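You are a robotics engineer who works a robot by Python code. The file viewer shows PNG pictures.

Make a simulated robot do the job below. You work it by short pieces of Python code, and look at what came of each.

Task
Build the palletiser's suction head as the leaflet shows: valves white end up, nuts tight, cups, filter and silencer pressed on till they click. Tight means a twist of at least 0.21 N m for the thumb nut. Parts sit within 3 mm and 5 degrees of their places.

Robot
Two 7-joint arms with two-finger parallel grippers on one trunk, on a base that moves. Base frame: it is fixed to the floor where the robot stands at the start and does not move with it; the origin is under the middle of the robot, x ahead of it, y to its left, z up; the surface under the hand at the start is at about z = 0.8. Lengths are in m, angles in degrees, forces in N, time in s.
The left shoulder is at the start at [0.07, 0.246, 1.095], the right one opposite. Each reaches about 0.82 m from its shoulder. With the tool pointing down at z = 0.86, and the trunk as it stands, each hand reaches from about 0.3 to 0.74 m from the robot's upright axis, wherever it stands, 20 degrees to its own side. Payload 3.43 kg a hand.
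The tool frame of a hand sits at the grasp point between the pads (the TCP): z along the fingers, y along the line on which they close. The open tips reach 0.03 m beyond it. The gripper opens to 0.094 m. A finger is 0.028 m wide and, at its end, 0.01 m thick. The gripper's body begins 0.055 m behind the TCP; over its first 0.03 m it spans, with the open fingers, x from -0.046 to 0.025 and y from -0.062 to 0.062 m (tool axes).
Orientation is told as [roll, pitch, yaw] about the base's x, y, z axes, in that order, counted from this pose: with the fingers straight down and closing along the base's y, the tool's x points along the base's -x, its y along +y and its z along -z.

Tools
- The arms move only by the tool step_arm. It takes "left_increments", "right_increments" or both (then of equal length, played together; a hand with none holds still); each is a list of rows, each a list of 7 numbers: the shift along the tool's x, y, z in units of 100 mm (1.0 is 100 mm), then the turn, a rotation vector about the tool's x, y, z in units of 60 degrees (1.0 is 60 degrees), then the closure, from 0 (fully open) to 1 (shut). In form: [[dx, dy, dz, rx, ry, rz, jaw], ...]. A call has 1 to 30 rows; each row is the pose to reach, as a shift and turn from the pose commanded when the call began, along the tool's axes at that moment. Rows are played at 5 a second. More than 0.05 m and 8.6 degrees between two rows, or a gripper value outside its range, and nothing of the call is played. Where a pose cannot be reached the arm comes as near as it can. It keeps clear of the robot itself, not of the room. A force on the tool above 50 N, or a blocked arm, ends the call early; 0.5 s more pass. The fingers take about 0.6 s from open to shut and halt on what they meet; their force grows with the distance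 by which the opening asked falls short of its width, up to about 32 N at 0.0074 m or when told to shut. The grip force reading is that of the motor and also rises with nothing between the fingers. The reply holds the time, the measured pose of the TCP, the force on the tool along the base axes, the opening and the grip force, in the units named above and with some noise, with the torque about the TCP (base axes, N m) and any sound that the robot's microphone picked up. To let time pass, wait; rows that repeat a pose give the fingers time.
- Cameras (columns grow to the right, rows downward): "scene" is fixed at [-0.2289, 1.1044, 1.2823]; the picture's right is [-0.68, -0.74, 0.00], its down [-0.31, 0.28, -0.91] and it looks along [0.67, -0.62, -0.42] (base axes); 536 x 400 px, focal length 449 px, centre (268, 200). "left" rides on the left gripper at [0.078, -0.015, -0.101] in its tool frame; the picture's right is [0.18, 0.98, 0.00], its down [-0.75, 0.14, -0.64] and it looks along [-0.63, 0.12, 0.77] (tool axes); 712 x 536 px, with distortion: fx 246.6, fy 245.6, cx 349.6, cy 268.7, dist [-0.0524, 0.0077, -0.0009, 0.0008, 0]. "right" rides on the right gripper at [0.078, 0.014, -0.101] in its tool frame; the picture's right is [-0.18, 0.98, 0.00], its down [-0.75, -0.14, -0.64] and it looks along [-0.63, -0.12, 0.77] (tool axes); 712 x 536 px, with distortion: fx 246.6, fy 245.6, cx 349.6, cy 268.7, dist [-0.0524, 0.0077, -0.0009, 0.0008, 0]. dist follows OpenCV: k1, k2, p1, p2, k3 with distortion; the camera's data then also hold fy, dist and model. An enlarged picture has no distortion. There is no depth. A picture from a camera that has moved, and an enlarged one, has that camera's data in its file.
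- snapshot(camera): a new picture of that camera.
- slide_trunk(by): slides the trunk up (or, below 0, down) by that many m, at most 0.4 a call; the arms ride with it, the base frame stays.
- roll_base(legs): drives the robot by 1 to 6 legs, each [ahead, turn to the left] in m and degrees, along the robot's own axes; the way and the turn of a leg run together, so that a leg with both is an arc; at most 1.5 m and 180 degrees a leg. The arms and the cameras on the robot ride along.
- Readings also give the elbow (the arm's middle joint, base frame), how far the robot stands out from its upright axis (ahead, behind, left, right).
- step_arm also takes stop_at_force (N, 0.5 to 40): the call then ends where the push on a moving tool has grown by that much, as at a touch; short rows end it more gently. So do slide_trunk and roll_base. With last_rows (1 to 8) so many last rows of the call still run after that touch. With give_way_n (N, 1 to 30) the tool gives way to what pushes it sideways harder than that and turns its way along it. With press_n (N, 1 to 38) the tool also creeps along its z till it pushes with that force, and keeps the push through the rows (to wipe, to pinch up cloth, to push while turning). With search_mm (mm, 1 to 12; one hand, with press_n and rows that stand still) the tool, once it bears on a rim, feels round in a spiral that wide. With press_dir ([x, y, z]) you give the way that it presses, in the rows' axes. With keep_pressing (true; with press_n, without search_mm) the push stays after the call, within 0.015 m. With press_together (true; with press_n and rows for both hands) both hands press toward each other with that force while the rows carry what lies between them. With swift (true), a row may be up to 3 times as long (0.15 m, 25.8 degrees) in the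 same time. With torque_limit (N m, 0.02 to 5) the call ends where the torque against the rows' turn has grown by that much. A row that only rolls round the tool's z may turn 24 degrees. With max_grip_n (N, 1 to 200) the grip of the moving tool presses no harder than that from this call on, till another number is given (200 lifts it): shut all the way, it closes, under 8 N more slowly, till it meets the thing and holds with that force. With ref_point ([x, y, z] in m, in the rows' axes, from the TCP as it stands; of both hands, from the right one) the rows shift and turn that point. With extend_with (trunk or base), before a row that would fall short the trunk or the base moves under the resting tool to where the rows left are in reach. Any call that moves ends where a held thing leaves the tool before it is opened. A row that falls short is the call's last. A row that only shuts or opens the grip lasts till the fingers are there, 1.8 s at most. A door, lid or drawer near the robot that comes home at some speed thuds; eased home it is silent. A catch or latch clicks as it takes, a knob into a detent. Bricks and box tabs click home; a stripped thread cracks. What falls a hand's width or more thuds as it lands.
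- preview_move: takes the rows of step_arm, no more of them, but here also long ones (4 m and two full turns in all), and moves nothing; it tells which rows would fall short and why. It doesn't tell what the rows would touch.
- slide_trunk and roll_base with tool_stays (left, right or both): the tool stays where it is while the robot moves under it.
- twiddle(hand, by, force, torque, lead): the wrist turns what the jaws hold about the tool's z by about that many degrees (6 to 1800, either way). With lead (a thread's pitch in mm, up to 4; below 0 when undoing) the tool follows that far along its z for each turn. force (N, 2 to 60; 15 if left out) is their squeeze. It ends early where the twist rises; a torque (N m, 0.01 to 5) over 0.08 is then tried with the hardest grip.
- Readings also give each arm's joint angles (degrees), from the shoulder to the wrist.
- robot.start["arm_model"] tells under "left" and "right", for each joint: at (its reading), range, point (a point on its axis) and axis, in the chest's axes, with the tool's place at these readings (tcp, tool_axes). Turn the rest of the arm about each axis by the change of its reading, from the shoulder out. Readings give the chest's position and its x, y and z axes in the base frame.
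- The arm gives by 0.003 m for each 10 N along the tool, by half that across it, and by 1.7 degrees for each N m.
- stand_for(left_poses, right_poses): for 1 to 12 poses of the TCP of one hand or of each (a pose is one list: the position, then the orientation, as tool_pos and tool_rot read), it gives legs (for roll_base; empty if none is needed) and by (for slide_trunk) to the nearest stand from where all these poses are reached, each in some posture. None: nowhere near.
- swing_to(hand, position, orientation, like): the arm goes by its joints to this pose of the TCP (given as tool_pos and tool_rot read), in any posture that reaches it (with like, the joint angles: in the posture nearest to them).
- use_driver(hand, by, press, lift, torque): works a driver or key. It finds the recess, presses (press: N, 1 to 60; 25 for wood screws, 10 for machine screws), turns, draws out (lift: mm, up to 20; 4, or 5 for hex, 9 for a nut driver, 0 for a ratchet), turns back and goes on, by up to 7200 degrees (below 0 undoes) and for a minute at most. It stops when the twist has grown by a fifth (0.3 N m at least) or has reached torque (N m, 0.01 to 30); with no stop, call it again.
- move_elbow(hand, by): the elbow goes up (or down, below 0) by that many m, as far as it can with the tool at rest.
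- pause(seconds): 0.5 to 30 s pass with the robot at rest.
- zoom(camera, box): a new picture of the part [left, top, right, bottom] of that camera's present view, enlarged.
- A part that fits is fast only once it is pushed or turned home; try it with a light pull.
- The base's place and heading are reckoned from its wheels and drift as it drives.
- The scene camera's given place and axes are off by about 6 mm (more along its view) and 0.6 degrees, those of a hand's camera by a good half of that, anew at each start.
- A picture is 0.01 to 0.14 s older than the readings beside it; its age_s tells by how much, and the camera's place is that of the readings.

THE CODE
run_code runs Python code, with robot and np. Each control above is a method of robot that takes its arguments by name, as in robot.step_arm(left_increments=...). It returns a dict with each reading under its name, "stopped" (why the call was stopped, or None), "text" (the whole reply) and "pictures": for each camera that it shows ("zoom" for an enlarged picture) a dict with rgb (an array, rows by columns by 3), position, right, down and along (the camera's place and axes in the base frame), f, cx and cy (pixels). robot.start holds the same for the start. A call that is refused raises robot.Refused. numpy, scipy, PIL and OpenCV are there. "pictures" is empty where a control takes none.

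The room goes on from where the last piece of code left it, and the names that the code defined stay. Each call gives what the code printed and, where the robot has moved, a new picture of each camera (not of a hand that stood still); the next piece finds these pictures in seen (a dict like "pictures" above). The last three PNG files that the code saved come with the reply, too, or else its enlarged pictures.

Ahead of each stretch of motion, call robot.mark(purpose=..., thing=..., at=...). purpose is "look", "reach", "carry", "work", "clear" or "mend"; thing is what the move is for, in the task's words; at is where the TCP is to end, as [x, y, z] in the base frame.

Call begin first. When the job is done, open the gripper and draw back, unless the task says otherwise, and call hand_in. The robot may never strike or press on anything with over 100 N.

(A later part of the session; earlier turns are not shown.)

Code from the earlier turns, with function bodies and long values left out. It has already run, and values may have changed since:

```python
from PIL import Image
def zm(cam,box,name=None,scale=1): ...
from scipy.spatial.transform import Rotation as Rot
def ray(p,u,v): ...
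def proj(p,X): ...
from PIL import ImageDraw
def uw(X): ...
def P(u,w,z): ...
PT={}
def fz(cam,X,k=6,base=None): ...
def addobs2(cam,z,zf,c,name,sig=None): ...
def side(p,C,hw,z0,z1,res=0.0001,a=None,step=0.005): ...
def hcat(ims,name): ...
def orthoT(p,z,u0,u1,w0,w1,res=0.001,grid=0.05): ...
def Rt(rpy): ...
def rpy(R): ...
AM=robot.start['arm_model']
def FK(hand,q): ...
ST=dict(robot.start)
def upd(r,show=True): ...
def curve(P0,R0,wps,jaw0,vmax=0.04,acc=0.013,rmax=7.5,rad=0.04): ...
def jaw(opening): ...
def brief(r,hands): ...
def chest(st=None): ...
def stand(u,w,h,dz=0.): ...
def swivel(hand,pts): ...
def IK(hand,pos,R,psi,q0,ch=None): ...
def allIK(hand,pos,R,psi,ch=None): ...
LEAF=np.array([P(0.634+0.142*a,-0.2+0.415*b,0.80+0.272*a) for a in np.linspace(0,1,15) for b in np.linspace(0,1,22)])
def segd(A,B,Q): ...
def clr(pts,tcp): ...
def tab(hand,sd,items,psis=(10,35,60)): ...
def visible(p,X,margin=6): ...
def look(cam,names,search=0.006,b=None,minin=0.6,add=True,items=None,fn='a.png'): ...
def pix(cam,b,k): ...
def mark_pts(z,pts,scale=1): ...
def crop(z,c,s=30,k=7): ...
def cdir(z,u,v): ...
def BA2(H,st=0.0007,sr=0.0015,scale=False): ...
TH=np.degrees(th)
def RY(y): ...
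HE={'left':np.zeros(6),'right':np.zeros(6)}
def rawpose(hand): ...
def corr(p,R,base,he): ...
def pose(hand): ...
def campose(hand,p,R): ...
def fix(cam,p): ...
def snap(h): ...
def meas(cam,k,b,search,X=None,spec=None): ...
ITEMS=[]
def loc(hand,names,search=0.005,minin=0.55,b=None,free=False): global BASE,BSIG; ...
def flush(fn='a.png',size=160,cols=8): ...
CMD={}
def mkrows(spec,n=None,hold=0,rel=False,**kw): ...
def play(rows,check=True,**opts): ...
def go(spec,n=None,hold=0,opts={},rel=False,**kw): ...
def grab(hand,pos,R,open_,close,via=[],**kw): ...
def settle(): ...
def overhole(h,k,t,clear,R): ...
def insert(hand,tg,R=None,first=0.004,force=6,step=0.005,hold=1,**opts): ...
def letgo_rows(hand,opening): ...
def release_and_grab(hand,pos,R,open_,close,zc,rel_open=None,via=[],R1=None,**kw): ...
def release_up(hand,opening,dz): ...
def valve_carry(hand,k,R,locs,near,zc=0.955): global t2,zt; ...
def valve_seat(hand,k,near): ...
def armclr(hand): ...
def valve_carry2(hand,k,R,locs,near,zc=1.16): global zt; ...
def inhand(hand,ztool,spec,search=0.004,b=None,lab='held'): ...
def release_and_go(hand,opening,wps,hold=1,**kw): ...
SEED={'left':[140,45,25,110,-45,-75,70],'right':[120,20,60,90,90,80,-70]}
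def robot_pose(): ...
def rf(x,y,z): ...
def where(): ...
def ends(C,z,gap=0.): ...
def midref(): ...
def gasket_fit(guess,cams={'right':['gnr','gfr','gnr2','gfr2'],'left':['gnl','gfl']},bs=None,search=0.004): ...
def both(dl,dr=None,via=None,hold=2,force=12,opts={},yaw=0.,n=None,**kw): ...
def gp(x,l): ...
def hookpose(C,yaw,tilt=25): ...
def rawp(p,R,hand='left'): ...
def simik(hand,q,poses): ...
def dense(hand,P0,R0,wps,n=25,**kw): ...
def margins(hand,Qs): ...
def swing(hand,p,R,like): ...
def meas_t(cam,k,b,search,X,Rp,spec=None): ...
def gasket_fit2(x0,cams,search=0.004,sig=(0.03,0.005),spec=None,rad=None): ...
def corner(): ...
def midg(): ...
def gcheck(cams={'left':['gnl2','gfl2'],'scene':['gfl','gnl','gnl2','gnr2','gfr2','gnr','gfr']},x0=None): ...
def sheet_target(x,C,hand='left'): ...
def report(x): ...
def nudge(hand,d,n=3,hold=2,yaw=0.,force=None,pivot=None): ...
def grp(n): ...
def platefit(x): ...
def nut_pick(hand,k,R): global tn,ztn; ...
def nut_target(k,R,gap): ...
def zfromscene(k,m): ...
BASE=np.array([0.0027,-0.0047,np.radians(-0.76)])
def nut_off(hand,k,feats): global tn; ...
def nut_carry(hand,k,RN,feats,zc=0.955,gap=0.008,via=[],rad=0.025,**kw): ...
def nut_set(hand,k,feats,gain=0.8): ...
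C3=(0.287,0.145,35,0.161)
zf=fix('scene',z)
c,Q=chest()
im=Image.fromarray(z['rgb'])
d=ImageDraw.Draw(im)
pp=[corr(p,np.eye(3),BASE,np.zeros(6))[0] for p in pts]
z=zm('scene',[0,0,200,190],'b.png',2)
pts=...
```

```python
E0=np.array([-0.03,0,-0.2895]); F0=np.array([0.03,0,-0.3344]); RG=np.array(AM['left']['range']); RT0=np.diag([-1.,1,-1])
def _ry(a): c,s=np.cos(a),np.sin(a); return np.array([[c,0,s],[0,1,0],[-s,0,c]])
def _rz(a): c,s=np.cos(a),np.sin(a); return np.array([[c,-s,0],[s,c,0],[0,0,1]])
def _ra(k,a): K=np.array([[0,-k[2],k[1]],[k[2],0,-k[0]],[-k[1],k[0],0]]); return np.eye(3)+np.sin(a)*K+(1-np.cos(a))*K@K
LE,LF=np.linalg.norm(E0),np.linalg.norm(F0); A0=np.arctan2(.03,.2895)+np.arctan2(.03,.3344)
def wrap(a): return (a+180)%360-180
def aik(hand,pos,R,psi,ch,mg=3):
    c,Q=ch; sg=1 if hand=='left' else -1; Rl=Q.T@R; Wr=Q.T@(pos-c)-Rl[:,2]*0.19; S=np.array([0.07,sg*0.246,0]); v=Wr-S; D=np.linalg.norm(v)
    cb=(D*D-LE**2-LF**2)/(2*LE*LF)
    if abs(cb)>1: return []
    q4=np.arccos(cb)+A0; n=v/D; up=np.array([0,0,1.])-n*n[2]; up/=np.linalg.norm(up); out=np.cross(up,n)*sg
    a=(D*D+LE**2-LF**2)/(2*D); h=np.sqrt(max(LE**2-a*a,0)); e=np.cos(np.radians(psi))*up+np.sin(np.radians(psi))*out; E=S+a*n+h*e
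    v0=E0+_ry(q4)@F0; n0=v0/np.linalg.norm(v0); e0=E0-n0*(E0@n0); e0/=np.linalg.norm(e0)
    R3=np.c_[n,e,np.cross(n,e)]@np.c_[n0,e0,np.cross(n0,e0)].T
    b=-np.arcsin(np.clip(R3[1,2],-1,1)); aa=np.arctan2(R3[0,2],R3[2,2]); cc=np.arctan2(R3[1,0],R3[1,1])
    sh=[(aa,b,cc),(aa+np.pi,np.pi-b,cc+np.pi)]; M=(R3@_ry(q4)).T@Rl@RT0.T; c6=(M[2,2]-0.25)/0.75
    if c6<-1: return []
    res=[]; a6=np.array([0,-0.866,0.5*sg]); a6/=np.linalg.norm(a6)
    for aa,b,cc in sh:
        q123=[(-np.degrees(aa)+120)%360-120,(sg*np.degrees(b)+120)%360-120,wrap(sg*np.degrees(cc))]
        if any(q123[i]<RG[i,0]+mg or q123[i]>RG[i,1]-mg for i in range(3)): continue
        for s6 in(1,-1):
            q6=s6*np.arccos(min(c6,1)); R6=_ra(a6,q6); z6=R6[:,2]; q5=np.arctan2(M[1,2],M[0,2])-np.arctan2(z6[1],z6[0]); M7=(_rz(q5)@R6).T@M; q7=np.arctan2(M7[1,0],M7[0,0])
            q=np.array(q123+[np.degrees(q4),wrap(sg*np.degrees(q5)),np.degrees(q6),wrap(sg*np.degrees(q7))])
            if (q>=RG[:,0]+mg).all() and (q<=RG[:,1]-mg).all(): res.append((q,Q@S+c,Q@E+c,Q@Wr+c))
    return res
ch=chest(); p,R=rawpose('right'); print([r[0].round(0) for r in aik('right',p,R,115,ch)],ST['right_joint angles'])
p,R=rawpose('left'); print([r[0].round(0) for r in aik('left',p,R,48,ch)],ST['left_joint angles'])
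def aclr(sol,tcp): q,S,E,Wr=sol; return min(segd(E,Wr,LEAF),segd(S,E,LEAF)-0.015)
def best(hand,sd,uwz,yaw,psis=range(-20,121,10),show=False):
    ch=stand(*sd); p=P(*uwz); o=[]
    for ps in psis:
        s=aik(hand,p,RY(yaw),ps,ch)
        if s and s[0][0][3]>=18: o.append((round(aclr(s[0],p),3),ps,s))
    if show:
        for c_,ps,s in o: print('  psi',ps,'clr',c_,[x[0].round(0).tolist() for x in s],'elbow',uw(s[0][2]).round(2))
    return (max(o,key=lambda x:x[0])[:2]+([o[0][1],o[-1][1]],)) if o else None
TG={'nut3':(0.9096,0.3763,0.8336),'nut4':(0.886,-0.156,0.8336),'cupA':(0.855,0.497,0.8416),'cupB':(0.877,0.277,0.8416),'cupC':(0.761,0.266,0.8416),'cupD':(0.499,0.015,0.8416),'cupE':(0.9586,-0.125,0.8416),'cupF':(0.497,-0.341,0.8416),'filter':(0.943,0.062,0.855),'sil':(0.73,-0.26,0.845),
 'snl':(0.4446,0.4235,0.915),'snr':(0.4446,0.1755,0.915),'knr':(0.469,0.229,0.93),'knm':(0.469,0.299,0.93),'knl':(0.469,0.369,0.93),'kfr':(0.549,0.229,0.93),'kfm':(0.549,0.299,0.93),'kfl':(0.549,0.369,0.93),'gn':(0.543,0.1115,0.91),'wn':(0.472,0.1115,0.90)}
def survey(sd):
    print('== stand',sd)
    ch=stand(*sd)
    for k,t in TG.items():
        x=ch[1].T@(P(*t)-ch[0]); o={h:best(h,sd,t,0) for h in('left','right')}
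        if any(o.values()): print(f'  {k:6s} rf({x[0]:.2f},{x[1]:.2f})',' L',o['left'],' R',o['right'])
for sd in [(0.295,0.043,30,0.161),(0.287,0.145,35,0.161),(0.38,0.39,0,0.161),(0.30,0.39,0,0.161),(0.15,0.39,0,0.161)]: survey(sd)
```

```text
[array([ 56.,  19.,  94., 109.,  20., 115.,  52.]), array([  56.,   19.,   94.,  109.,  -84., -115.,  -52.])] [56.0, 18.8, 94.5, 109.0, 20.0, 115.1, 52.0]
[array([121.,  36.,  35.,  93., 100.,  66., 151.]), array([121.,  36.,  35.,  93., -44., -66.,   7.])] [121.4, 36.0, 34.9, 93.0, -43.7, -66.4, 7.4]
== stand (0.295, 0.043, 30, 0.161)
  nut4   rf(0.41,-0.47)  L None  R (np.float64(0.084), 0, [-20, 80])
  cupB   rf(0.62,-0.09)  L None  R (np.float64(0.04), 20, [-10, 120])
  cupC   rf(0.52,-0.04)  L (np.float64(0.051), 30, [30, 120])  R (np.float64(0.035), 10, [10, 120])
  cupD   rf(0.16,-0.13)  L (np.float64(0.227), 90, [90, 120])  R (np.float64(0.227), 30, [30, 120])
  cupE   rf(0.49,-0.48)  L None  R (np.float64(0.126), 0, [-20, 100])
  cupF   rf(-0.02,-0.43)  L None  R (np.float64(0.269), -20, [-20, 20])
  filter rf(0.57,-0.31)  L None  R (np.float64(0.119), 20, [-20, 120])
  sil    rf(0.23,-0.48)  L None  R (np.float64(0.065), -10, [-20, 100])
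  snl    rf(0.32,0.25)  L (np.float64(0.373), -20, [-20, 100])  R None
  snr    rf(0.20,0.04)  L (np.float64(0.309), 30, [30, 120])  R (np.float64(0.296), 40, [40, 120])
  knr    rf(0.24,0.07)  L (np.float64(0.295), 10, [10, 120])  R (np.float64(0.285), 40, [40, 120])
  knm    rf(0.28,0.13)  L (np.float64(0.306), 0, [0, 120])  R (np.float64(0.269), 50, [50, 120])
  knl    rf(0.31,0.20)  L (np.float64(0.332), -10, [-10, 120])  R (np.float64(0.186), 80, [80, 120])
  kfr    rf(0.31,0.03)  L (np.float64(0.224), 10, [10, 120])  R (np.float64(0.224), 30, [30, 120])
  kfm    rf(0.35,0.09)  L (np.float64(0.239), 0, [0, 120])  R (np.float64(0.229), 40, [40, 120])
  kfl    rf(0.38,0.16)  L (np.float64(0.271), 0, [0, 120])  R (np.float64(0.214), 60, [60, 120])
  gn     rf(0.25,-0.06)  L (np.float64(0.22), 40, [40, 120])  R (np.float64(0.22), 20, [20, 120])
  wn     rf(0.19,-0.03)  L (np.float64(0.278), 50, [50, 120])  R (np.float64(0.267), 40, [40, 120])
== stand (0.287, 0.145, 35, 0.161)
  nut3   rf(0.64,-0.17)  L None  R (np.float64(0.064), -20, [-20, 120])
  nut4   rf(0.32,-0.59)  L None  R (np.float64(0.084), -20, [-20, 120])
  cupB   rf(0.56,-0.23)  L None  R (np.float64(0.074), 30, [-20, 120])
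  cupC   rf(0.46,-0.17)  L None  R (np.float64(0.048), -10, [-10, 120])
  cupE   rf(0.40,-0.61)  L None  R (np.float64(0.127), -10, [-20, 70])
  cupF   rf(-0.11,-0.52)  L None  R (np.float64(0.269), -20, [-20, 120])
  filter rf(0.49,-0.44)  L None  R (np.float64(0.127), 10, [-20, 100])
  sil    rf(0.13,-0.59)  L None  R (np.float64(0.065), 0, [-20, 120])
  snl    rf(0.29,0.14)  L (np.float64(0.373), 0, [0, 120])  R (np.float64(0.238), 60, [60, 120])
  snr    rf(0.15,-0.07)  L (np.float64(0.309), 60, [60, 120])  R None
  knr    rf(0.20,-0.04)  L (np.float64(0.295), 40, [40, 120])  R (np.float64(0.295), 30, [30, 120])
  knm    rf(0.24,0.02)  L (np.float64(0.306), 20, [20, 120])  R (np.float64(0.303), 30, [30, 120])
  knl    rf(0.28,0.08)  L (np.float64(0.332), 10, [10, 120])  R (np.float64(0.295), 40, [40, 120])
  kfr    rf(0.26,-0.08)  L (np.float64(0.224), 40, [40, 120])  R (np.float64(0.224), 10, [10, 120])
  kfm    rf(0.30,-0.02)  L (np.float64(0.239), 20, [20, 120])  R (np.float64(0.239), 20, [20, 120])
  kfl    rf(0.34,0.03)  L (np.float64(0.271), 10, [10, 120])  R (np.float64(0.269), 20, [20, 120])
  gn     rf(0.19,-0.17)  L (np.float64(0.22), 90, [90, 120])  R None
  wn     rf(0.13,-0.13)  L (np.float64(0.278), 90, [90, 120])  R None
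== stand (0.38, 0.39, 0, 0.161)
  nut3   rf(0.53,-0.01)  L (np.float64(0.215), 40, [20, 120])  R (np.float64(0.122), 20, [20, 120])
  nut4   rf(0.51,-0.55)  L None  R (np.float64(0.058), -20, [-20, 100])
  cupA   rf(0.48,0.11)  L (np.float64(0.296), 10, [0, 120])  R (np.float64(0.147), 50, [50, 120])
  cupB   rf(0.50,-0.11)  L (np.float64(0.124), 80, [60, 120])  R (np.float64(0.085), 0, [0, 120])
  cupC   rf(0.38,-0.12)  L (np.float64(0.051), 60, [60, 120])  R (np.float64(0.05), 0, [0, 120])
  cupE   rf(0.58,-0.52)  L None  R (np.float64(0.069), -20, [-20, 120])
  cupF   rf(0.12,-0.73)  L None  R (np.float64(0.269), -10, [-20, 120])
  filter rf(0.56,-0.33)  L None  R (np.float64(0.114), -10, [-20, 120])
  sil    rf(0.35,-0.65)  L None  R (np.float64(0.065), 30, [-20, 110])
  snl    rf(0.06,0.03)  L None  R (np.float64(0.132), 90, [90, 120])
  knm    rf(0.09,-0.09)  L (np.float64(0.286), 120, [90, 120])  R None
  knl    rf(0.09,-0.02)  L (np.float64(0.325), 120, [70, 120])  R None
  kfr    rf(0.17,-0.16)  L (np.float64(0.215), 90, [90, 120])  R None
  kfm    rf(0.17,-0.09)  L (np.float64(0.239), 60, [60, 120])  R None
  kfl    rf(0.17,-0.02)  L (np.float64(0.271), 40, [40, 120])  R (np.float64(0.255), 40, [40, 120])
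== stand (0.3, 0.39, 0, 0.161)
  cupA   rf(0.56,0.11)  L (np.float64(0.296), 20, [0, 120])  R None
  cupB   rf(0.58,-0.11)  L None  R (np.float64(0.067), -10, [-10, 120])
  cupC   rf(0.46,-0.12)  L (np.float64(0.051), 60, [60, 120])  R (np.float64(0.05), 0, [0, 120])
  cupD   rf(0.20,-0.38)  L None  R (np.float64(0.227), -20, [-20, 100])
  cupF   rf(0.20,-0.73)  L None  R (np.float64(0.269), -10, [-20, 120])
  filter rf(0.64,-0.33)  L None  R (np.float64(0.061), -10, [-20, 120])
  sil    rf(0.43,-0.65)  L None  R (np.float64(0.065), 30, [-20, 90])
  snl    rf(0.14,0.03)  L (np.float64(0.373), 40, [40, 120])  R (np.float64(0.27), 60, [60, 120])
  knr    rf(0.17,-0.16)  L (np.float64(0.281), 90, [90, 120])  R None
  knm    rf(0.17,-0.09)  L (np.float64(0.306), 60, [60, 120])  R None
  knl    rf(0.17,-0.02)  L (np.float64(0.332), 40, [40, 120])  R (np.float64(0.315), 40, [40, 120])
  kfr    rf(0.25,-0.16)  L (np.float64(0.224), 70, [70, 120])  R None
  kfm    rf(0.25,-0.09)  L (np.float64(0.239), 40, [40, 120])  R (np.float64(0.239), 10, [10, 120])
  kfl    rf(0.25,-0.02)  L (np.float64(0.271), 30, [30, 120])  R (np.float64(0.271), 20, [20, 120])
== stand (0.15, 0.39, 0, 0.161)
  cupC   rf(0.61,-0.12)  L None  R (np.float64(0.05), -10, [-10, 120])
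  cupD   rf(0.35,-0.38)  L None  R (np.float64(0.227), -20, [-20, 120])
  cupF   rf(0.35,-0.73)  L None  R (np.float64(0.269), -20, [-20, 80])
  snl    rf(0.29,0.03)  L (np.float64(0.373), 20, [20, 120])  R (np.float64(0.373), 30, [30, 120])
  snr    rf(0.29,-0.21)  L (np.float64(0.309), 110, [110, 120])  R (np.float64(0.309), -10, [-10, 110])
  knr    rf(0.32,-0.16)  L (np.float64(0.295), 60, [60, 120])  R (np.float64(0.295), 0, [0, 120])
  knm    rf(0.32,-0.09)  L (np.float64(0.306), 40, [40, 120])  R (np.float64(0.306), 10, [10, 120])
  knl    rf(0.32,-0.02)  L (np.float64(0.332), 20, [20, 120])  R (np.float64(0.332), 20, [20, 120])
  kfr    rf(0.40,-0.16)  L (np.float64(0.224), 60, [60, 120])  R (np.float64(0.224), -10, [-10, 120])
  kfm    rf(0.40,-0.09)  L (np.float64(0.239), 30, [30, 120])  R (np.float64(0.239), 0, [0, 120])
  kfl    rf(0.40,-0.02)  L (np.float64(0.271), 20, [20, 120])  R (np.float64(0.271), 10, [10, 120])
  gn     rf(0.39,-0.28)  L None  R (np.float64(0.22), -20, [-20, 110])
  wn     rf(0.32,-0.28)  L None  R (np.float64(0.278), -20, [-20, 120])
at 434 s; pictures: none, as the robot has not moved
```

```python
def row(sd,items):
    s=f'{tuple(round(x,3) for x in sd[:3])}'
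    for h,k in items:
        ch=stand(*sd); o=[]
        for ps in (-10,10,30,50,70):
            a=aik(h,P(*TG[k]),RY(0),ps,ch); o.append(f'{aclr(a[0],P(*TG[k]))*1000:.0f}' if a and a[0][0][3]>=18 else '-')
        s+=f' | {h[0]}:{k} '+','.join(o)
    print(s)
for h in (0,6,12):
    uF=0.318+0.06*np.cos(np.radians(h))-0.115*np.sin(np.radians(h))
    for w in (0.39,0.34,0.30,0.26,0.22):
        row((uF,w,h,0.161),[('right','nut4'),('right','cupE'),('right','filter'),('left','nut3'),('left','cupB'),('left','cupA')])
```

```text
(np.float64(0.378), 0.39, 0) | r:nut4 56,50,40,28,14 | r:cupE 66,64,58,50,41 | r:filter 113,110,101,86,63 | l:nut3 -,-,214,215,215 | l:cupB -,-,-,-,123 | l:cupA -,296,296,296,296
(np.float64(0.378), 0.34, 0) | r:nut4 64,57,46,33,16 | r:cupE 89,84,76,62,46 | r:filter 113,112,105,90,67 | l:nut3 -,207,213,215,215 | l:cupB -,-,-,122,124 | l:cupA 286,295,296,296,296
(np.float64(0.378), 0.3, 0) | r:nut4 68,62,52,36,18 | r:cupE 98,94,84,68,50 | r:filter 113,114,107,93,71 | l:nut3 -,205,212,215,215 | l:cupB -,-,118,122,124 | l:cupA 283,295,296,296,296
(np.float64(0.378), 0.26, 0) | r:nut4 71,66,55,40,20 | r:cupE 104,100,90,74,53 | r:filter 112,113,108,95,74 | l:nut3 -,202,211,214,215 | l:cupB -,-,118,122,124 | l:cupA 279,293,296,296,296
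(np.float64(0.378), 0.22, 0) | r:nut4 74,69,59,44,24 | r:cupE 108,105,95,79,56 | r:filter 110,112,109,97,76 | l:nut3 184,200,209,214,215 | l:cupB -,109,117,121,123 | l:cupA 276,292,296,296,296
(np.float64(0.366), 0.39, 6) | r:nut4 59,53,42,30,15 | r:cupE 78,74,67,57,44 | r:filter 118,115,105,89,65 | l:nut3 -,-,-,213,214 | l:cupB -,-,-,-,- | l:cupA -,296,296,296,296
(np.float64(0.366), 0.34, 6) | r:nut4 67,60,48,34,17 | r:cupE 97,92,81,66,49 | r:filter 119,117,109,94,70 | l:nut3 -,-,210,213,214 | l:cupB -,-,-,-,120 | l:cupA -,295,296,296,296
(np.float64(0.366), 0.3, 6) | r:nut4 71,65,54,37,19 | r:cupE 105,100,89,72,52 | r:filter 118,118,112,97,73 | l:nut3 -,-,209,213,214 | l:cupB -,-,-,119,121 | l:cupA 283,294,296,296,296
(np.float64(0.366), 0.26, 6) | r:nut4 75,68,57,42,20 | r:cupE 111,106,95,78,56 | r:filter 118,119,113,100,78 | l:nut3 -,199,207,212,214 | l:cupB -,-,114,118,121 | l:cupA 279,293,296,296,296
(np.float64(0.366), 0.22, 6) | r:nut4 77,72,62,45,25 | r:cupE 115,111,100,83,59 | r:filter 115,118,114,103,80 | l:nut3 -,196,205,211,213 | l:cupB -,-,113,118,121 | l:cupA 275,290,295,296,296
(np.float64(0.353), 0.39, 12) | r:nut4 62,55,43,30,16 | r:cupE 85,80,71,60,46 | r:filter 122,118,108,91,66 | l:nut3 -,-,-,-,- | l:cupB -,-,-,-,- | l:cupA -,-,296,296,296
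(np.float64(0.353), 0.34, 12) | r:nut4 70,62,50,35,18 | r:cupE 102,96,85,69,50 | r:filter 123,121,112,96,71 | l:nut3 -,-,-,-,- | l:cupB -,-,-,-,- | l:cupA -,295,296,296,296
(np.float64(0.353), 0.3, 12) | r:nut4 74,67,55,38,19 | r:cupE 111,105,93,75,54 | r:filter 123,122,115,100,75 | l:nut3 -,-,-,206,208 | l:cupB -,-,-,-,- | l:cupA -,293,296,296,296
(np.float64(0.353), 0.26, 12) | r:nut4 77,70,59,43,21 | r:cupE 116,111,99,80,57 | r:filter 122,123,117,104,80 | l:nut3 -,-,201,206,208 | l:cupB -,-,-,112,115 | l:cupA -,291,296,296,296
(np.float64(0.353), 0.22, 12) | r:nut4 80,74,63,46,26 | r:cupE 120,115,104,86,61 | r:filter 120,123,119,107,84 | l:nut3 -,190,198,204,207 | l:cupB -,-,107,112,115 | l:cupA 274,289,295,296,296
at 434 s; pictures: none, as the robot has not moved
```

```python
SF=(0.374,0.27,0,0.161); SN=(0.14,0.27,0,0.161)
def show(hand,sd,uwz,yaw,psis,R=None):
    ch=stand(*sd); p=P(*uwz); R=RY(yaw) if R is None else R; print(hand,uwz,'yaw',yaw)
    for ps in psis:
        s=aik(hand,p,R,ps,ch,mg=0)
        print('   psi',ps,(f'clr {aclr(s[0],p):.3f} elbow {uw(s[0][2]).round(2)} '+str([x[0].round(0).tolist() for x in s])) if s else None)
for y in (90,-90):
    show('right',SF,TG['nut4'],y,(-10,0,15)); show('right',SF,(0.886,-0.156,1.17),y,(-10,0,15,30))
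show('right',SN,(0.4446,0.1755,0.915),0,(0,20,40,60)); show('right',SN,(0.4446,0.1755,0.96),0,(0,20,40,60))
show('left',SF,TG['nut3'],-20,(20,40,60)); show('left',SN,(0.4446,0.4235,0.915),-20,(0,20,40,60)); show('left',SN,(0.4446,0.4235,0.96),-20,(0,20,40,60))
```

```text
right (0.886, -0.156, 0.8336) yaw 90
   psi -10 clr 0.069 elbow [ 0.72 -0.06  1.3 ] [[105.0, 15.0, -13.0, 76.0, 27.0, -35.0, -115.0]]
   psi 0 clr 0.067 elbow [ 0.71 -0.08  1.3 ] [[106.0, 21.0, -6.0, 76.0, 9.0, -34.0, -103.0]]
   psi 15 clr 0.062 elbow [ 0.69 -0.12  1.3 ] [[106.0, 31.0, 5.0, 76.0, 144.0, 36.0, 75.0], [106.0, 31.0, 5.0, 76.0, -17.0, -36.0, -86.0]]
right (0.886, -0.156, 1.17) yaw 90
   psi -10 clr 0.308 elbow [ 0.61 -0.01  1.49] [[149.0, 4.0, -26.0, 89.0, 31.0, -73.0, -99.0]]
   psi 0 clr 0.308 elbow [ 0.6  -0.04  1.49] [[152.0, 11.0, -20.0, 89.0, 160.0, 73.0, 48.0], [152.0, 11.0, -20.0, 89.0, 20.0, -73.0, -92.0]]
   psi 15 clr 0.308 elbow [ 0.58 -0.09  1.49] [[155.0, 21.0, -10.0, 89.0, 143.0, 74.0, 58.0], [155.0, 21.0, -10.0, 89.0, 4.0, -74.0, -80.0]]
   psi 30 clr 0.308 elbow [ 0.57 -0.13  1.47] [[157.0, 33.0, -1.0, 89.0, 125.0, 79.0, 66.0], [157.0, 33.0, -1.0, 89.0, -9.0, -79.0, -69.0]]
right (0.886, -0.156, 0.8336) yaw -90
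   psi -10 clr 0.069 elbow [ 0.72 -0.06  1.3 ] [[105.0, 15.0, -13.0, 76.0, 27.0, -35.0, 65.0]]
   psi 0 clr 0.067 elbow [ 0.71 -0.08  1.3 ] [[106.0, 21.0, -6.0, 76.0, 9.0, -34.0, 77.0]]
   psi 15 clr 0.062 elbow [ 0.69 -0.12  1.3 ] [[106.0, 31.0, 5.0, 76.0, 144.0, 36.0, -105.0], [106.0, 31.0, 5.0, 76.0, -17.0, -36.0, 94.0]]
right (0.886, -0.156, 1.17) yaw -90
   psi -10 clr 0.308 elbow [ 0.61 -0.01  1.49] [[149.0, 4.0, -26.0, 89.0, 31.0, -73.0, 81.0]]
   psi 0 clr 0.308 elbow [ 0.6  -0.04  1.49] [[152.0, 11.0, -20.0, 89.0, 160.0, 73.0, -132.0], [152.0, 11.0, -20.0, 89.0, 20.0, -73.0, 88.0]]
   psi 15 clr 0.308 elbow [ 0.58 -0.09  1.49] [[155.0, 21.0, -10.0, 89.0, 143.0, 74.0, -122.0], [155.0, 21.0, -10.0, 89.0, 4.0, -74.0, 100.0]]
   psi 30 clr 0.308 elbow [ 0.57 -0.13  1.47] [[157.0, 33.0, -1.0, 89.0, 125.0, 79.0, -114.0], [157.0, 33.0, -1.0, 89.0, -9.0, -79.0, 111.0]]
right (0.4446, 0.1755, 0.915) yaw 0
   psi 0 clr 0.309 elbow [0.4  0.15 1.44] [[140.0, -23.0, 24.0, 131.0, 1.0, -4.0, 34.0]]
   psi 20 clr 0.309 elbow [0.44 0.07 1.42] [[131.0, -6.0, 28.0, 131.0, 92.0, 20.0, -79.0], [131.0, -6.0, 28.0, 131.0, -78.0, -20.0, 111.0]]
   psi 40 clr 0.309 elbow [ 0.47 -0.01  1.38] [[121.0, 11.0, 35.0, 131.0, 75.0, 40.0, -84.0], [121.0, 11.0, 35.0, 131.0, -84.0, -40.0, 117.0]]
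   psi 60 clr 0.309 elbow [ 0.47 -0.08  1.32] [[108.0, 26.0, 45.0, 131.0, 61.0, 60.0, -93.0], [108.0, 26.0, 45.0, 131.0, -86.0, -60.0, 119.0]]
right (0.4446, 0.1755, 0.96) yaw 0
   psi 0 clr 0.330 elbow [0.37 0.13 1.47] [[149.0, -18.0, 28.0, 135.0, 3.0, -12.0, 36.0]]
   psi 20 clr 0.330 elbow [0.42 0.05 1.46] [[140.0, -1.0, 31.0, 135.0, 108.0, 24.0, -96.0], [140.0, -1.0, 31.0, 135.0, -60.0, -24.0, 96.0]]
   psi 40 clr 0.330 elbow [ 0.45 -0.03  1.41] [[129.0, 15.0, 38.0, 135.0, 85.0, 43.0, -92.0], [129.0, 15.0, 38.0, 135.0, -73.0, -43.0, 110.0]]
   psi 60 clr 0.330 elbow [ 0.46 -0.1   1.35] [[115.0, 29.0, 48.0, 135.0, 68.0, 64.0, -98.0], [115.0, 29.0, 48.0, 135.0, -77.0, -64.0, 117.0]]
left (0.9096, 0.3763, 0.8336) yaw -20
   psi 20 clr 0.208 elbow [0.73 0.49 1.29] [[102.0, -4.0, 19.0, 73.0, -23.0, -40.0, 27.0]]
   psi 40 clr 0.213 elbow [0.73 0.54 1.26] [[96.0, 7.0, 35.0, 73.0, 107.0, 49.0, -164.0], [96.0, 7.0, 35.0, 73.0, -47.0, -49.0, 42.0]]
   psi 60 clr 0.215 elbow [0.73 0.58 1.22] [[87.0, 17.0, 52.0, 73.0, 83.0, 62.0, -163.0], [87.0, 17.0, 52.0, 73.0, -63.0, -62.0, 50.0]]
left (0.4446, 0.4235, 0.915) yaw -20
   psi 0 clr 0.373 elbow [0.42 0.43 1.44] [[137.0, -15.0, 16.0, 136.0, -0.0, 1.0, 1.0]]
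   psi 20 clr 0.373 elbow [0.45 0.52 1.43] [[131.0, 4.0, 20.0, 136.0, 78.0, 20.0, -97.0], [131.0, 4.0, 20.0, 136.0, -92.0, -20.0, 93.0]]
   psi 40 clr 0.373 elbow [0.45 0.61 1.38] [[124.0, 21.0, 27.0, 136.0, 69.0, 40.0, -108.0], [124.0, 21.0, 27.0, 136.0, -91.0, -40.0, 92.0]]
   psi 60 clr 0.373 elbow [0.44 0.68 1.32] [[112.0, 38.0, 37.0, 136.0, 57.0, 60.0, -120.0], [112.0, 38.0, 37.0, 136.0, -91.0, -60.0, 92.0]]
left (0.4446, 0.4235, 0.96) yaw -20
   psi 0 clr 0.390 elbow [0.38 0.45 1.48] [[148.0, -12.0, 18.0, 140.0, 2.0, -7.0, 3.0]]
   psi 20 clr 0.390 elbow [0.41 0.54 1.46] [[141.0, 7.0, 22.0, 140.0, 99.0, 22.0, -118.0], [141.0, 7.0, 22.0, 140.0, -70.0, -22.0, 74.0]]
   psi 40 clr 0.390 elbow [0.43 0.62 1.42] [[133.0, 25.0, 28.0, 140.0, 80.0, 42.0, -118.0], [133.0, 25.0, 28.0, 140.0, -79.0, -42.0, 84.0]]
   psi 60 clr 0.390 elbow [0.42 0.69 1.35] [[120.0, 41.0, 39.0, 140.0, 65.0, 63.0, -126.0], [120.0, 41.0, 39.0, 140.0, -81.0, -63.0, 88.0], [-60.0, 139.0, -141.0, 140.0, 65.0, 63.0, -126.0], [-60.0, 139.0, -141.0, 140.0, -81.0, -63.0, 88.0]]
at 434 s; pictures: none, as the robot has not moved
```

```python
def drive(s,legs):
    u,w,h=s
    for L,t in legs:
        a,b=np.radians(h),np.radians(h+t)
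        if abs(t)<1e-6: u+=L*np.cos(a); w+=L*np.sin(a)
        else: u+=L*(np.sin(b)-np.sin(a))/(b-a); w+=L*(np.cos(a)-np.cos(b))/(b-a)
        h+=t
    return np.array([u,w,h])
def cur(): p,h=robot_pose(); return (*uw(p)[:2],h-TH)
s0=cur()
from scipy.optimize import brentq
L=brentq(lambda L: drive(s0,[(-L,56),(-L,-56-s0[2])])[1]-0.27,0.01,0.4); legs=[[-L,56.],[-L,-56-s0[2]]]; print(legs,drive(s0,legs))
PT['nutL']=P(0.5726,0.4235,0.8936)
p,R=pose('right'); tg=p+[0,0,0.085]
margins('right',simik('right',ST['right_joint angles'],dense('right',p,R,[(tg,R)])))
robot.mark(purpose='clear',thing='thumb nut on far-left stud',at=[float(x) for x in tg])
r=go({'right':[(tg,R,jaw(0.048))]},rel=True)
robot.mark(purpose='reach',thing='last two thumb nuts',at=[float(x) for x in P(0.886,-0.156,1.17)])
r=upd(robot.roll_base(legs=[[float(a),float(b)] for a,b in legs]),False); brief(r,['left','right']); CMD.clear(); where()
```

```text
[[-0.13254368265782698, 56.0], [-0.13254368265782698, np.float64(-57.73581974276313)]] [0.0097 0.27   0.    ]
  end [ 65.  18.  99. 114.  25. 125.  51.] psi 112 margins [105.  41.  48.  30. 139.  39. 120.] min|q6| 115.0
t=435.9 stopped=None
 right: pos [0.4616, 0.5463, 0.9995] rot [0.2, -0.7, -167.0] F [-0.5, 0.2, 0.9] T [0.02, -0.02, 0.0] open 0.0483 grip 0.2 q [65.5, 18.8, 98.8, 114.9, 26.2, 124.5, 51.3] elbow [0.5394, 0.2228, 1.1423] chest [0.1383, 0.437, 1.2562] {"right joints allow a turn about the tool's z of": [160.0, -250.0]}
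t=441.4 stopped=None
 left: pos [0.4135, 0.6389, 0.9986] rot [-0.2, -0.3, -33.2] F [0.0, 0.0, -0.1] T [0.0, -0.01, -0.03] open 0.0601 grip 0.0 q [121.5, 35.9, 34.7, 93.1, -43.6, -66.2, 7.3] elbow [0.1373, 0.7262, 1.3629]
 right: pos [0.2758, 0.3645, 0.9987] rot [0.2, -0.9, -168.6] F [0.0, 0.2, -0.7] T [0.01, 0.0, -0.02] open 0.0483 grip 0.1 q [65.6, 18.8, 98.8, 114.8, 26.3, 124.5, 51.2] elbow [0.3411, 0.0394, 1.1429] chest [-0.0501, 0.265, 1.2548] 
stand [0.0081 0.2713 1.2548] heading -0.03
at 441 s; pictures: scene, right, left
```

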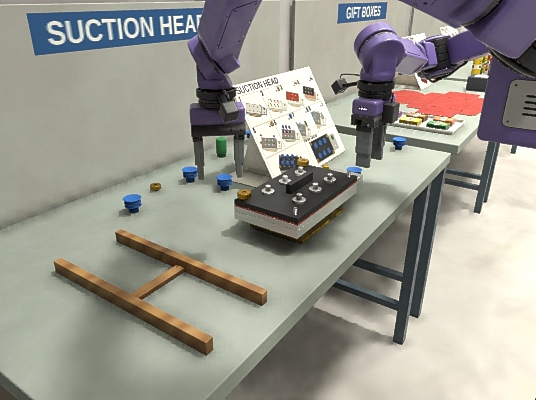

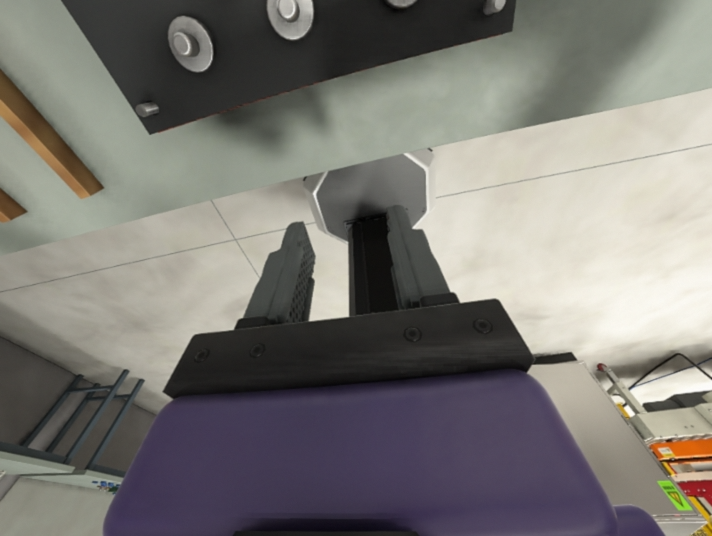

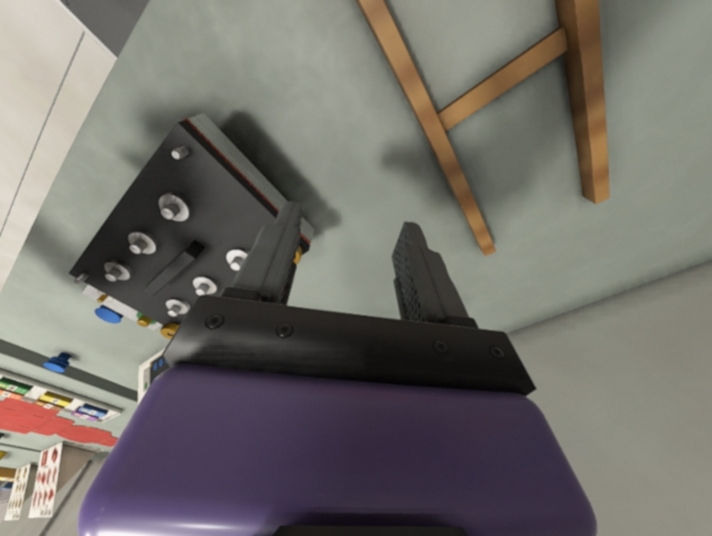

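```python
settle(); ITEMS.clear()
ms=loc('left',['knl','knm','knr','kfm','kfr','snl'],search=0.012,free=True); where()
ms=loc('right',['knl','snl','snr'],search=0.005); where(); flush()
zm('scene',[240,62,350,182],'b.png',2)
zm('scene',[270,140,370,215],'c.png',2)
```

```text
loc left base [ 3.9 -5.9] -0.75 hand [ 0.  -0.  -0.1] [ 0.01 -0.    0.  ] res {'knl': 0.14, 'knm': 0.09, 'knr': 0.04, 'kfm': 0.05, 'kfr': 0.08, 'snl': 0.12}
stand [0.0116 0.2692 1.2548] heading 0.02
loc right base [ 6.1 -6.6] -0.78 hand [ 1.5 -0.5 -0.4] [-0.02 -0.02 -0.03] res {'knl': 0.11, 'snl': 0.13}
stand [0.0136 0.2683 1.2548] heading -0.01
at 442 s; pictures: scene, a.png, b.png, c.png
```

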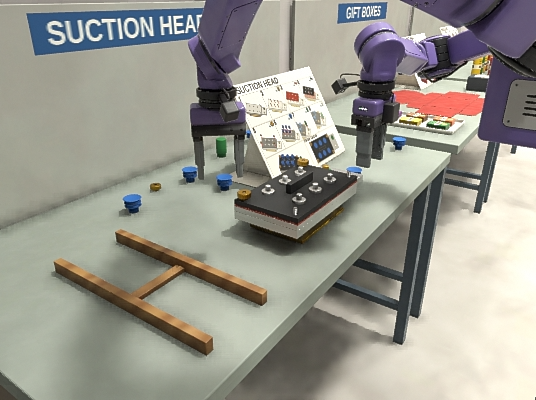

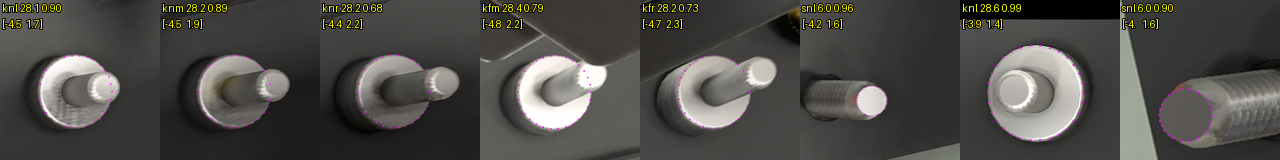

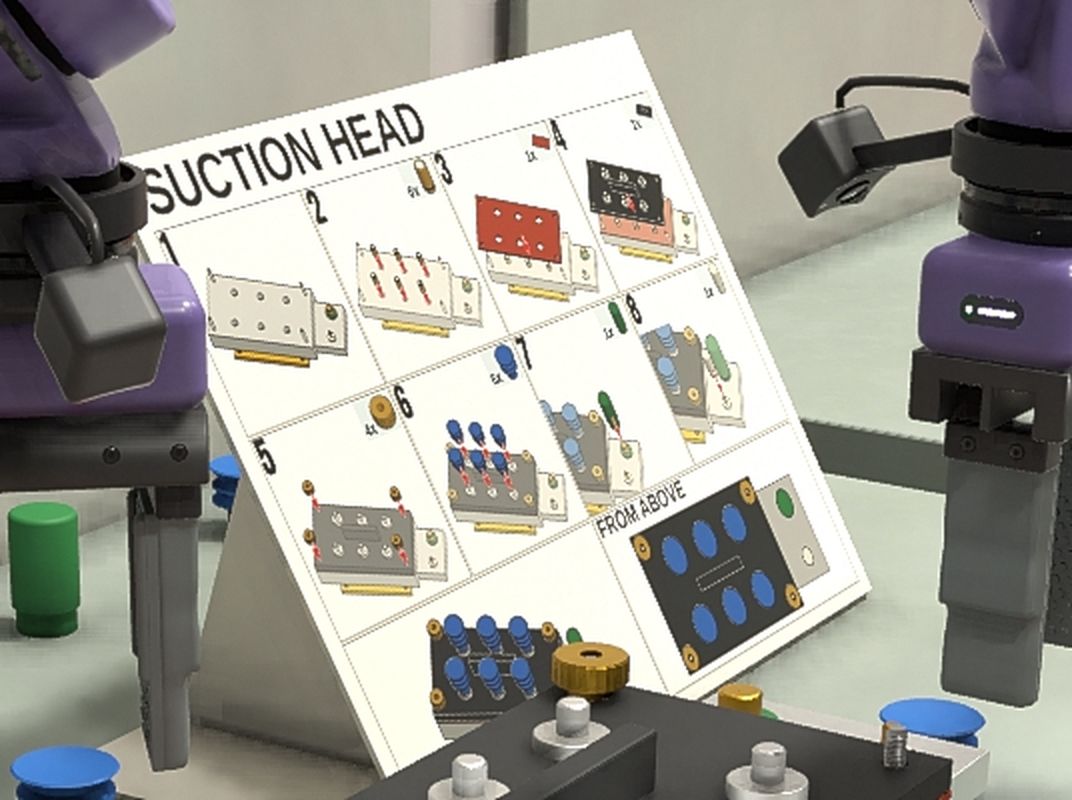

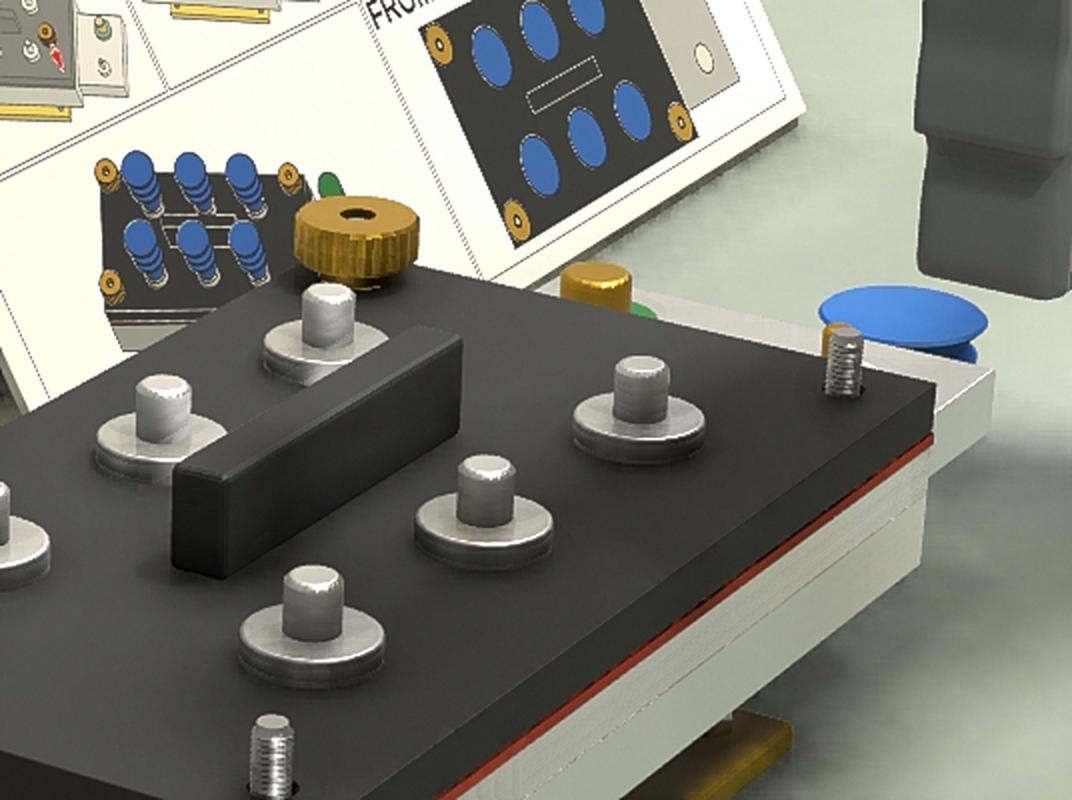

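```python
sc=fix('scene',snap('scene'))
for px in ((452,130),(443,190),(430,270)):
    o,d=ray(sc,*px); o2,d2=uw(o),uw(d)
    for w in (0.51,0.47): t=(w-o2[1])/d2[1]; print(px,w,(o2+t*d2).round(3))
rz=fix('right',snap('right'))
z=zm('right',[290,140,450,320],'a.png',1.5)
# right arm swing, joint-linear estimate
c,Q=chest(); q0=np.array(ST['right_joint angles']); tgR=rf(0.886-0.374,-0.156-0.27,1.17)
for sol in aik('right',rawp(tgR,RY(90),'right')[0],RY(90),0,chest()): print(sol[0].round(0))
q1=np.array([152,11,-20,89,20,-73,-92.])
for s in np.linspace(0,1,9):
    t,R,pts=FK('right',q0+(q1-q0)*s); print(round(s,2),uw(Q@t+c).round(3),'tool z',(Q@R)[:,2].round(2))
```

```text
(452, 130) 0.51 [0.159 0.51  1.117]
(452, 130) 0.47 [0.167 0.47  1.107]
(443, 190) 0.51 [0.156 0.51  1.032]
(443, 190) 0.47 [0.165 0.47  1.016]
(430, 270) 0.51 [0.154 0.51  0.901]
(430, 270) 0.47 [0.162 0.47  0.876]
[153.  11. -20.  89. 160.  72.  48.]
[153.  11. -20.  89.  20. -72. -91.]
0.0 [0.35  0.293 0.999] tool z [-0.01 -0.01 -1.  ]
0.12 [0.411 0.316 0.969] tool z [ 0.27  0.14 -0.95]
0.25 [0.466 0.324 0.952] tool z [ 0.43  0.31 -0.85]
0.38 [0.513 0.311 0.944] tool z [ 0.46  0.46 -0.76]
0.5 [0.552 0.269 0.944] tool z [ 0.4   0.53 -0.75]
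0.62 [0.582 0.194 0.96 ] tool z [ 0.3   0.51 -0.8 ]
0.75 [0.595 0.089 1.001] tool z [ 0.21  0.39 -0.9 ]
0.88 [ 0.579 -0.033  1.07 ] tool z [ 0.11  0.2  -0.97]
1.0 [ 0.522 -0.154  1.165] tool z [-0.02 -0.   -1.  ]
at 442 s; pictures: a.png
```

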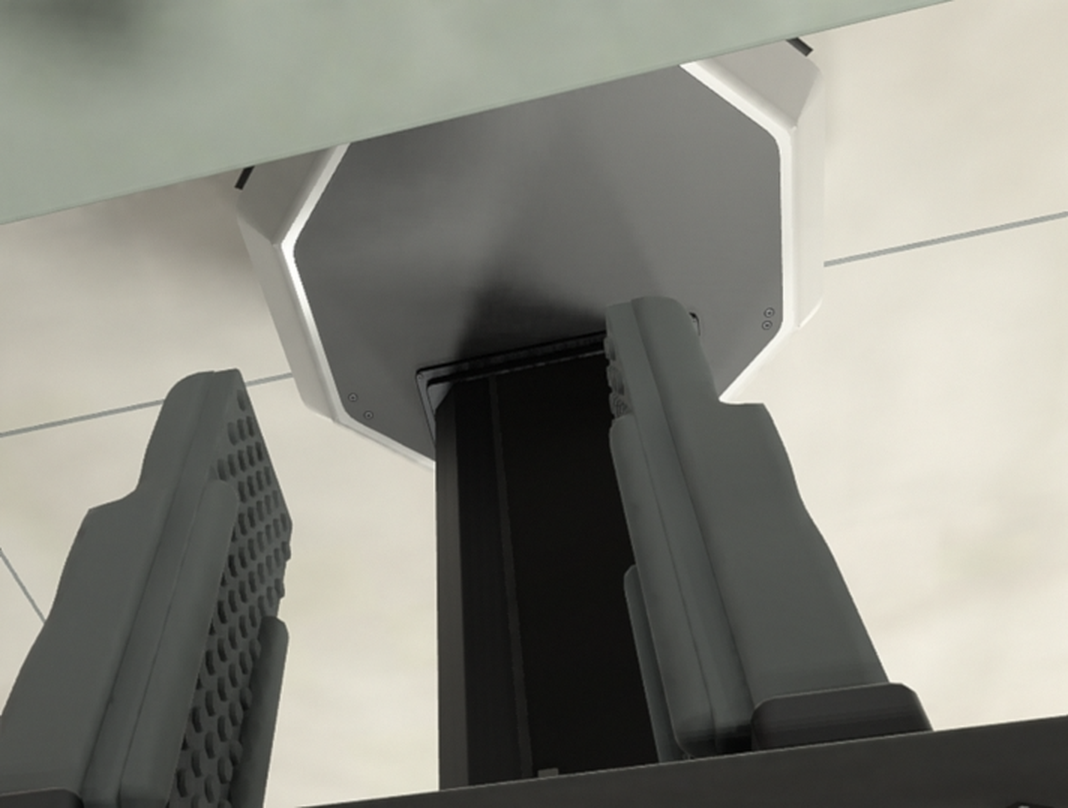

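```python
for px in ((415,293),(420,318),(406,398)):
    o,d=ray(sc,*px); o2,d2=uw(o),uw(d)
    for w in (0.52,0.49): t=(w-o2[1])/d2[1]; print(px,w,(o2+t*d2).round(3))
p,R=pose('right'); mid=P(0.40,0.17,1.10)
for yaw in (180,140):
    qm=margins('right',simik('right',ST['right_joint angles'],dense('right',p,R,[(mid,RY(yaw))])))
    for s in np.linspace(0,1,7):
        t,R_,pts=FK('right',qm+(q1-qm)*s); print('  ',round(s,2),uw(Q@t+c).round(3),'tool z',(Q@R_)[:,2].round(2))
```

```text
(415, 293) 0.52 [0.168 0.52  0.859]
(415, 293) 0.49 [0.175 0.49  0.838]
(420, 318) 0.52 [0.154 0.52  0.817]
(420, 318) 0.49 [0.16  0.49  0.794]
(406, 398) 0.52 [0.154 0.52  0.645]
(406, 398) 0.49 [0.16  0.49  0.613]
  end [ 77.  41. 109. 123.  40. 131.  33.] psi 103 margins [ 93.  42.  38.  21. 124.  33. 121.] min|q6| 125.0
   0.0 [0.396 0.177 1.1  ] tool z [-0.  0. -1.]
   0.17 [0.482 0.224 1.062] tool z [ 0.36  0.16 -0.92]
   0.33 [0.547 0.252 1.039] tool z [ 0.54  0.37 -0.76]
   0.5 [0.586 0.238 1.023] tool z [ 0.5   0.54 -0.67]
   0.67 [0.603 0.161 1.019] tool z [ 0.34  0.56 -0.75]
   0.83 [0.59  0.018 1.058] tool z [ 0.16  0.36 -0.92]
   1.0 [ 0.522 -0.154  1.165] tool z [-0.02 -0.   -1.  ]
  end [ 71.  39. 115. 123.  31. 139.  67.] psi 109 margins [ 99.  42.  32.  21. 133.  25. 105.] min|q6| 125.0
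   0.0 [0.396 0.177 1.1  ] tool z [-0.  0. -1.]
   0.17 [0.482 0.23  1.065] tool z [ 0.39  0.14 -0.91]
   0.33 [0.543 0.265 1.041] tool z [ 0.57  0.37 -0.74]
   0.5 [0.581 0.256 1.019] tool z [ 0.51  0.55 -0.66]
   0.67 [0.599 0.175 1.01 ] tool z [ 0.34  0.57 -0.75]
   0.83 [0.591 0.025 1.051] tool z [ 0.16  0.35 -0.92]
   1.0 [ 0.522 -0.154  1.165] tool z [-0.02 -0.   -1.  ]
at 442 s; pictures: none, as the robot has not moved
```

```python
UF=0.385
robot.mark(purpose='reach',thing='last two thumb nuts',at=[float(x) for x in P(0.886,-0.156,1.17)])
r=go({'right':[(mid,RY(180.01) if False else pose('right')[1],jaw(0.048))]},rel=True)
tgR=rf(0.886-UF,-0.156-0.27,1.17)
r=swing('right',tgR,RY(90),q1); armclr('right'); print(uw(pose('right')[0]),uw(pose('left')[0]))
```

```text
t=444.0 stopped=None
 right: pos [0.3465, 0.2599, 1.0995] rot [0.2, -0.8, -168.6] F [0.0, -1.0, 0.0] T [-0.03, -0.01, 0.0] open 0.0483 grip 0.1 q [77.6, 40.6, 108.4, 122.8, 40.6, 131.0, 35.1] elbow [0.3393, -0.063, 1.2144] chest [-0.0512, 0.2647, 1.2556] {"right joints allow a turn about the tool's z of": [160.0, -220.0]}
t=448.7 stopped=None
 right: pos [0.5352, -0.0307, 1.1707] rot [0.0, 0.0, 103.6] F [-0.2, -0.8, -0.6] T [0.01, 0.0, 0.0] open 0.0483 grip 0.0 q [153.8, 8.3, -21.8, 91.9, 22.6, -71.5, -94.8] elbow [0.2319, 0.0211, 1.4978] chest [-0.0511, 0.2648, 1.2555] 
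right psi -3 elbow [ 0.233 -0.027  1.499] leaflet clearance of axis 0.277
[ 0.5149 -0.157   1.1703] [0.552  0.5222 0.9996]
at 449 s; pictures: scene, right
```

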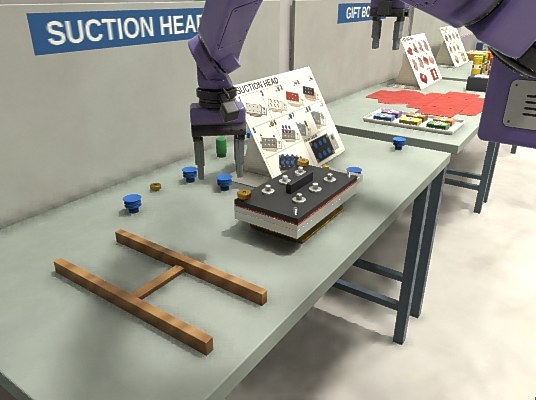

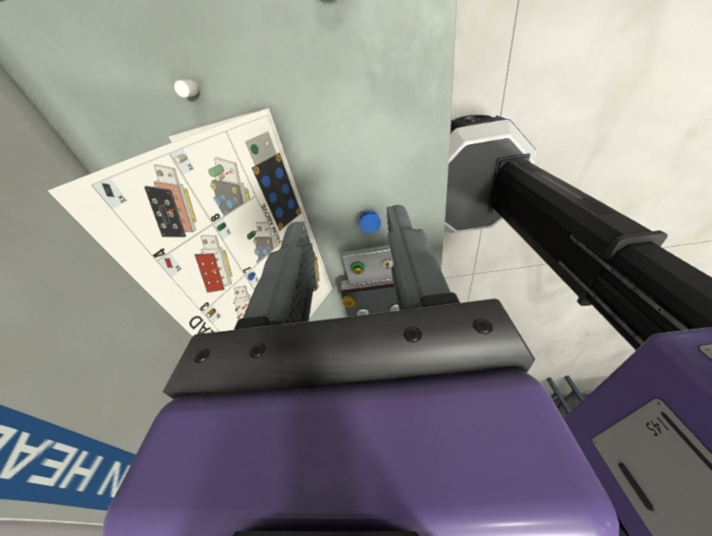

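```python
ITEMS.clear(); HE['right'][:]=0
b=snap('right'); ms=loc('right',['cupD','kfr','knr','cupF'],b=b); m=meas('right','nutR',b,0.005); print(m and ((m['c']-m['X'])*1000).round(1)); flush()
z1,sil_v1=fz('right',P(0.73,-0.26,0.82),6,base=b); z2,led_v1=fz('right',P(0.51,0.11,0.86),6,base=b)
hcat([Image.fromarray(z1['rgb']),Image.fromarray(z2['rgb'])]).save('b.png') if False else Image.fromarray(np.hstack([z1['rgb'],z2['rgb']])).save('b.png')
colz=fix('right',zm('right',[470,130,712,360],'c.png',1.5))
```

```text
loc right base [ 5.4 -8. ] -0.8 hand [-0.5 -0.9 -0.6] [-0.1   0.02  0.05] res {'cupD': 0.07, 'kfr': 0.34, 'knr': 0.39}
[0.  0.3 0. ]
at 449 s; pictures: a.png, b.png, c.png
```

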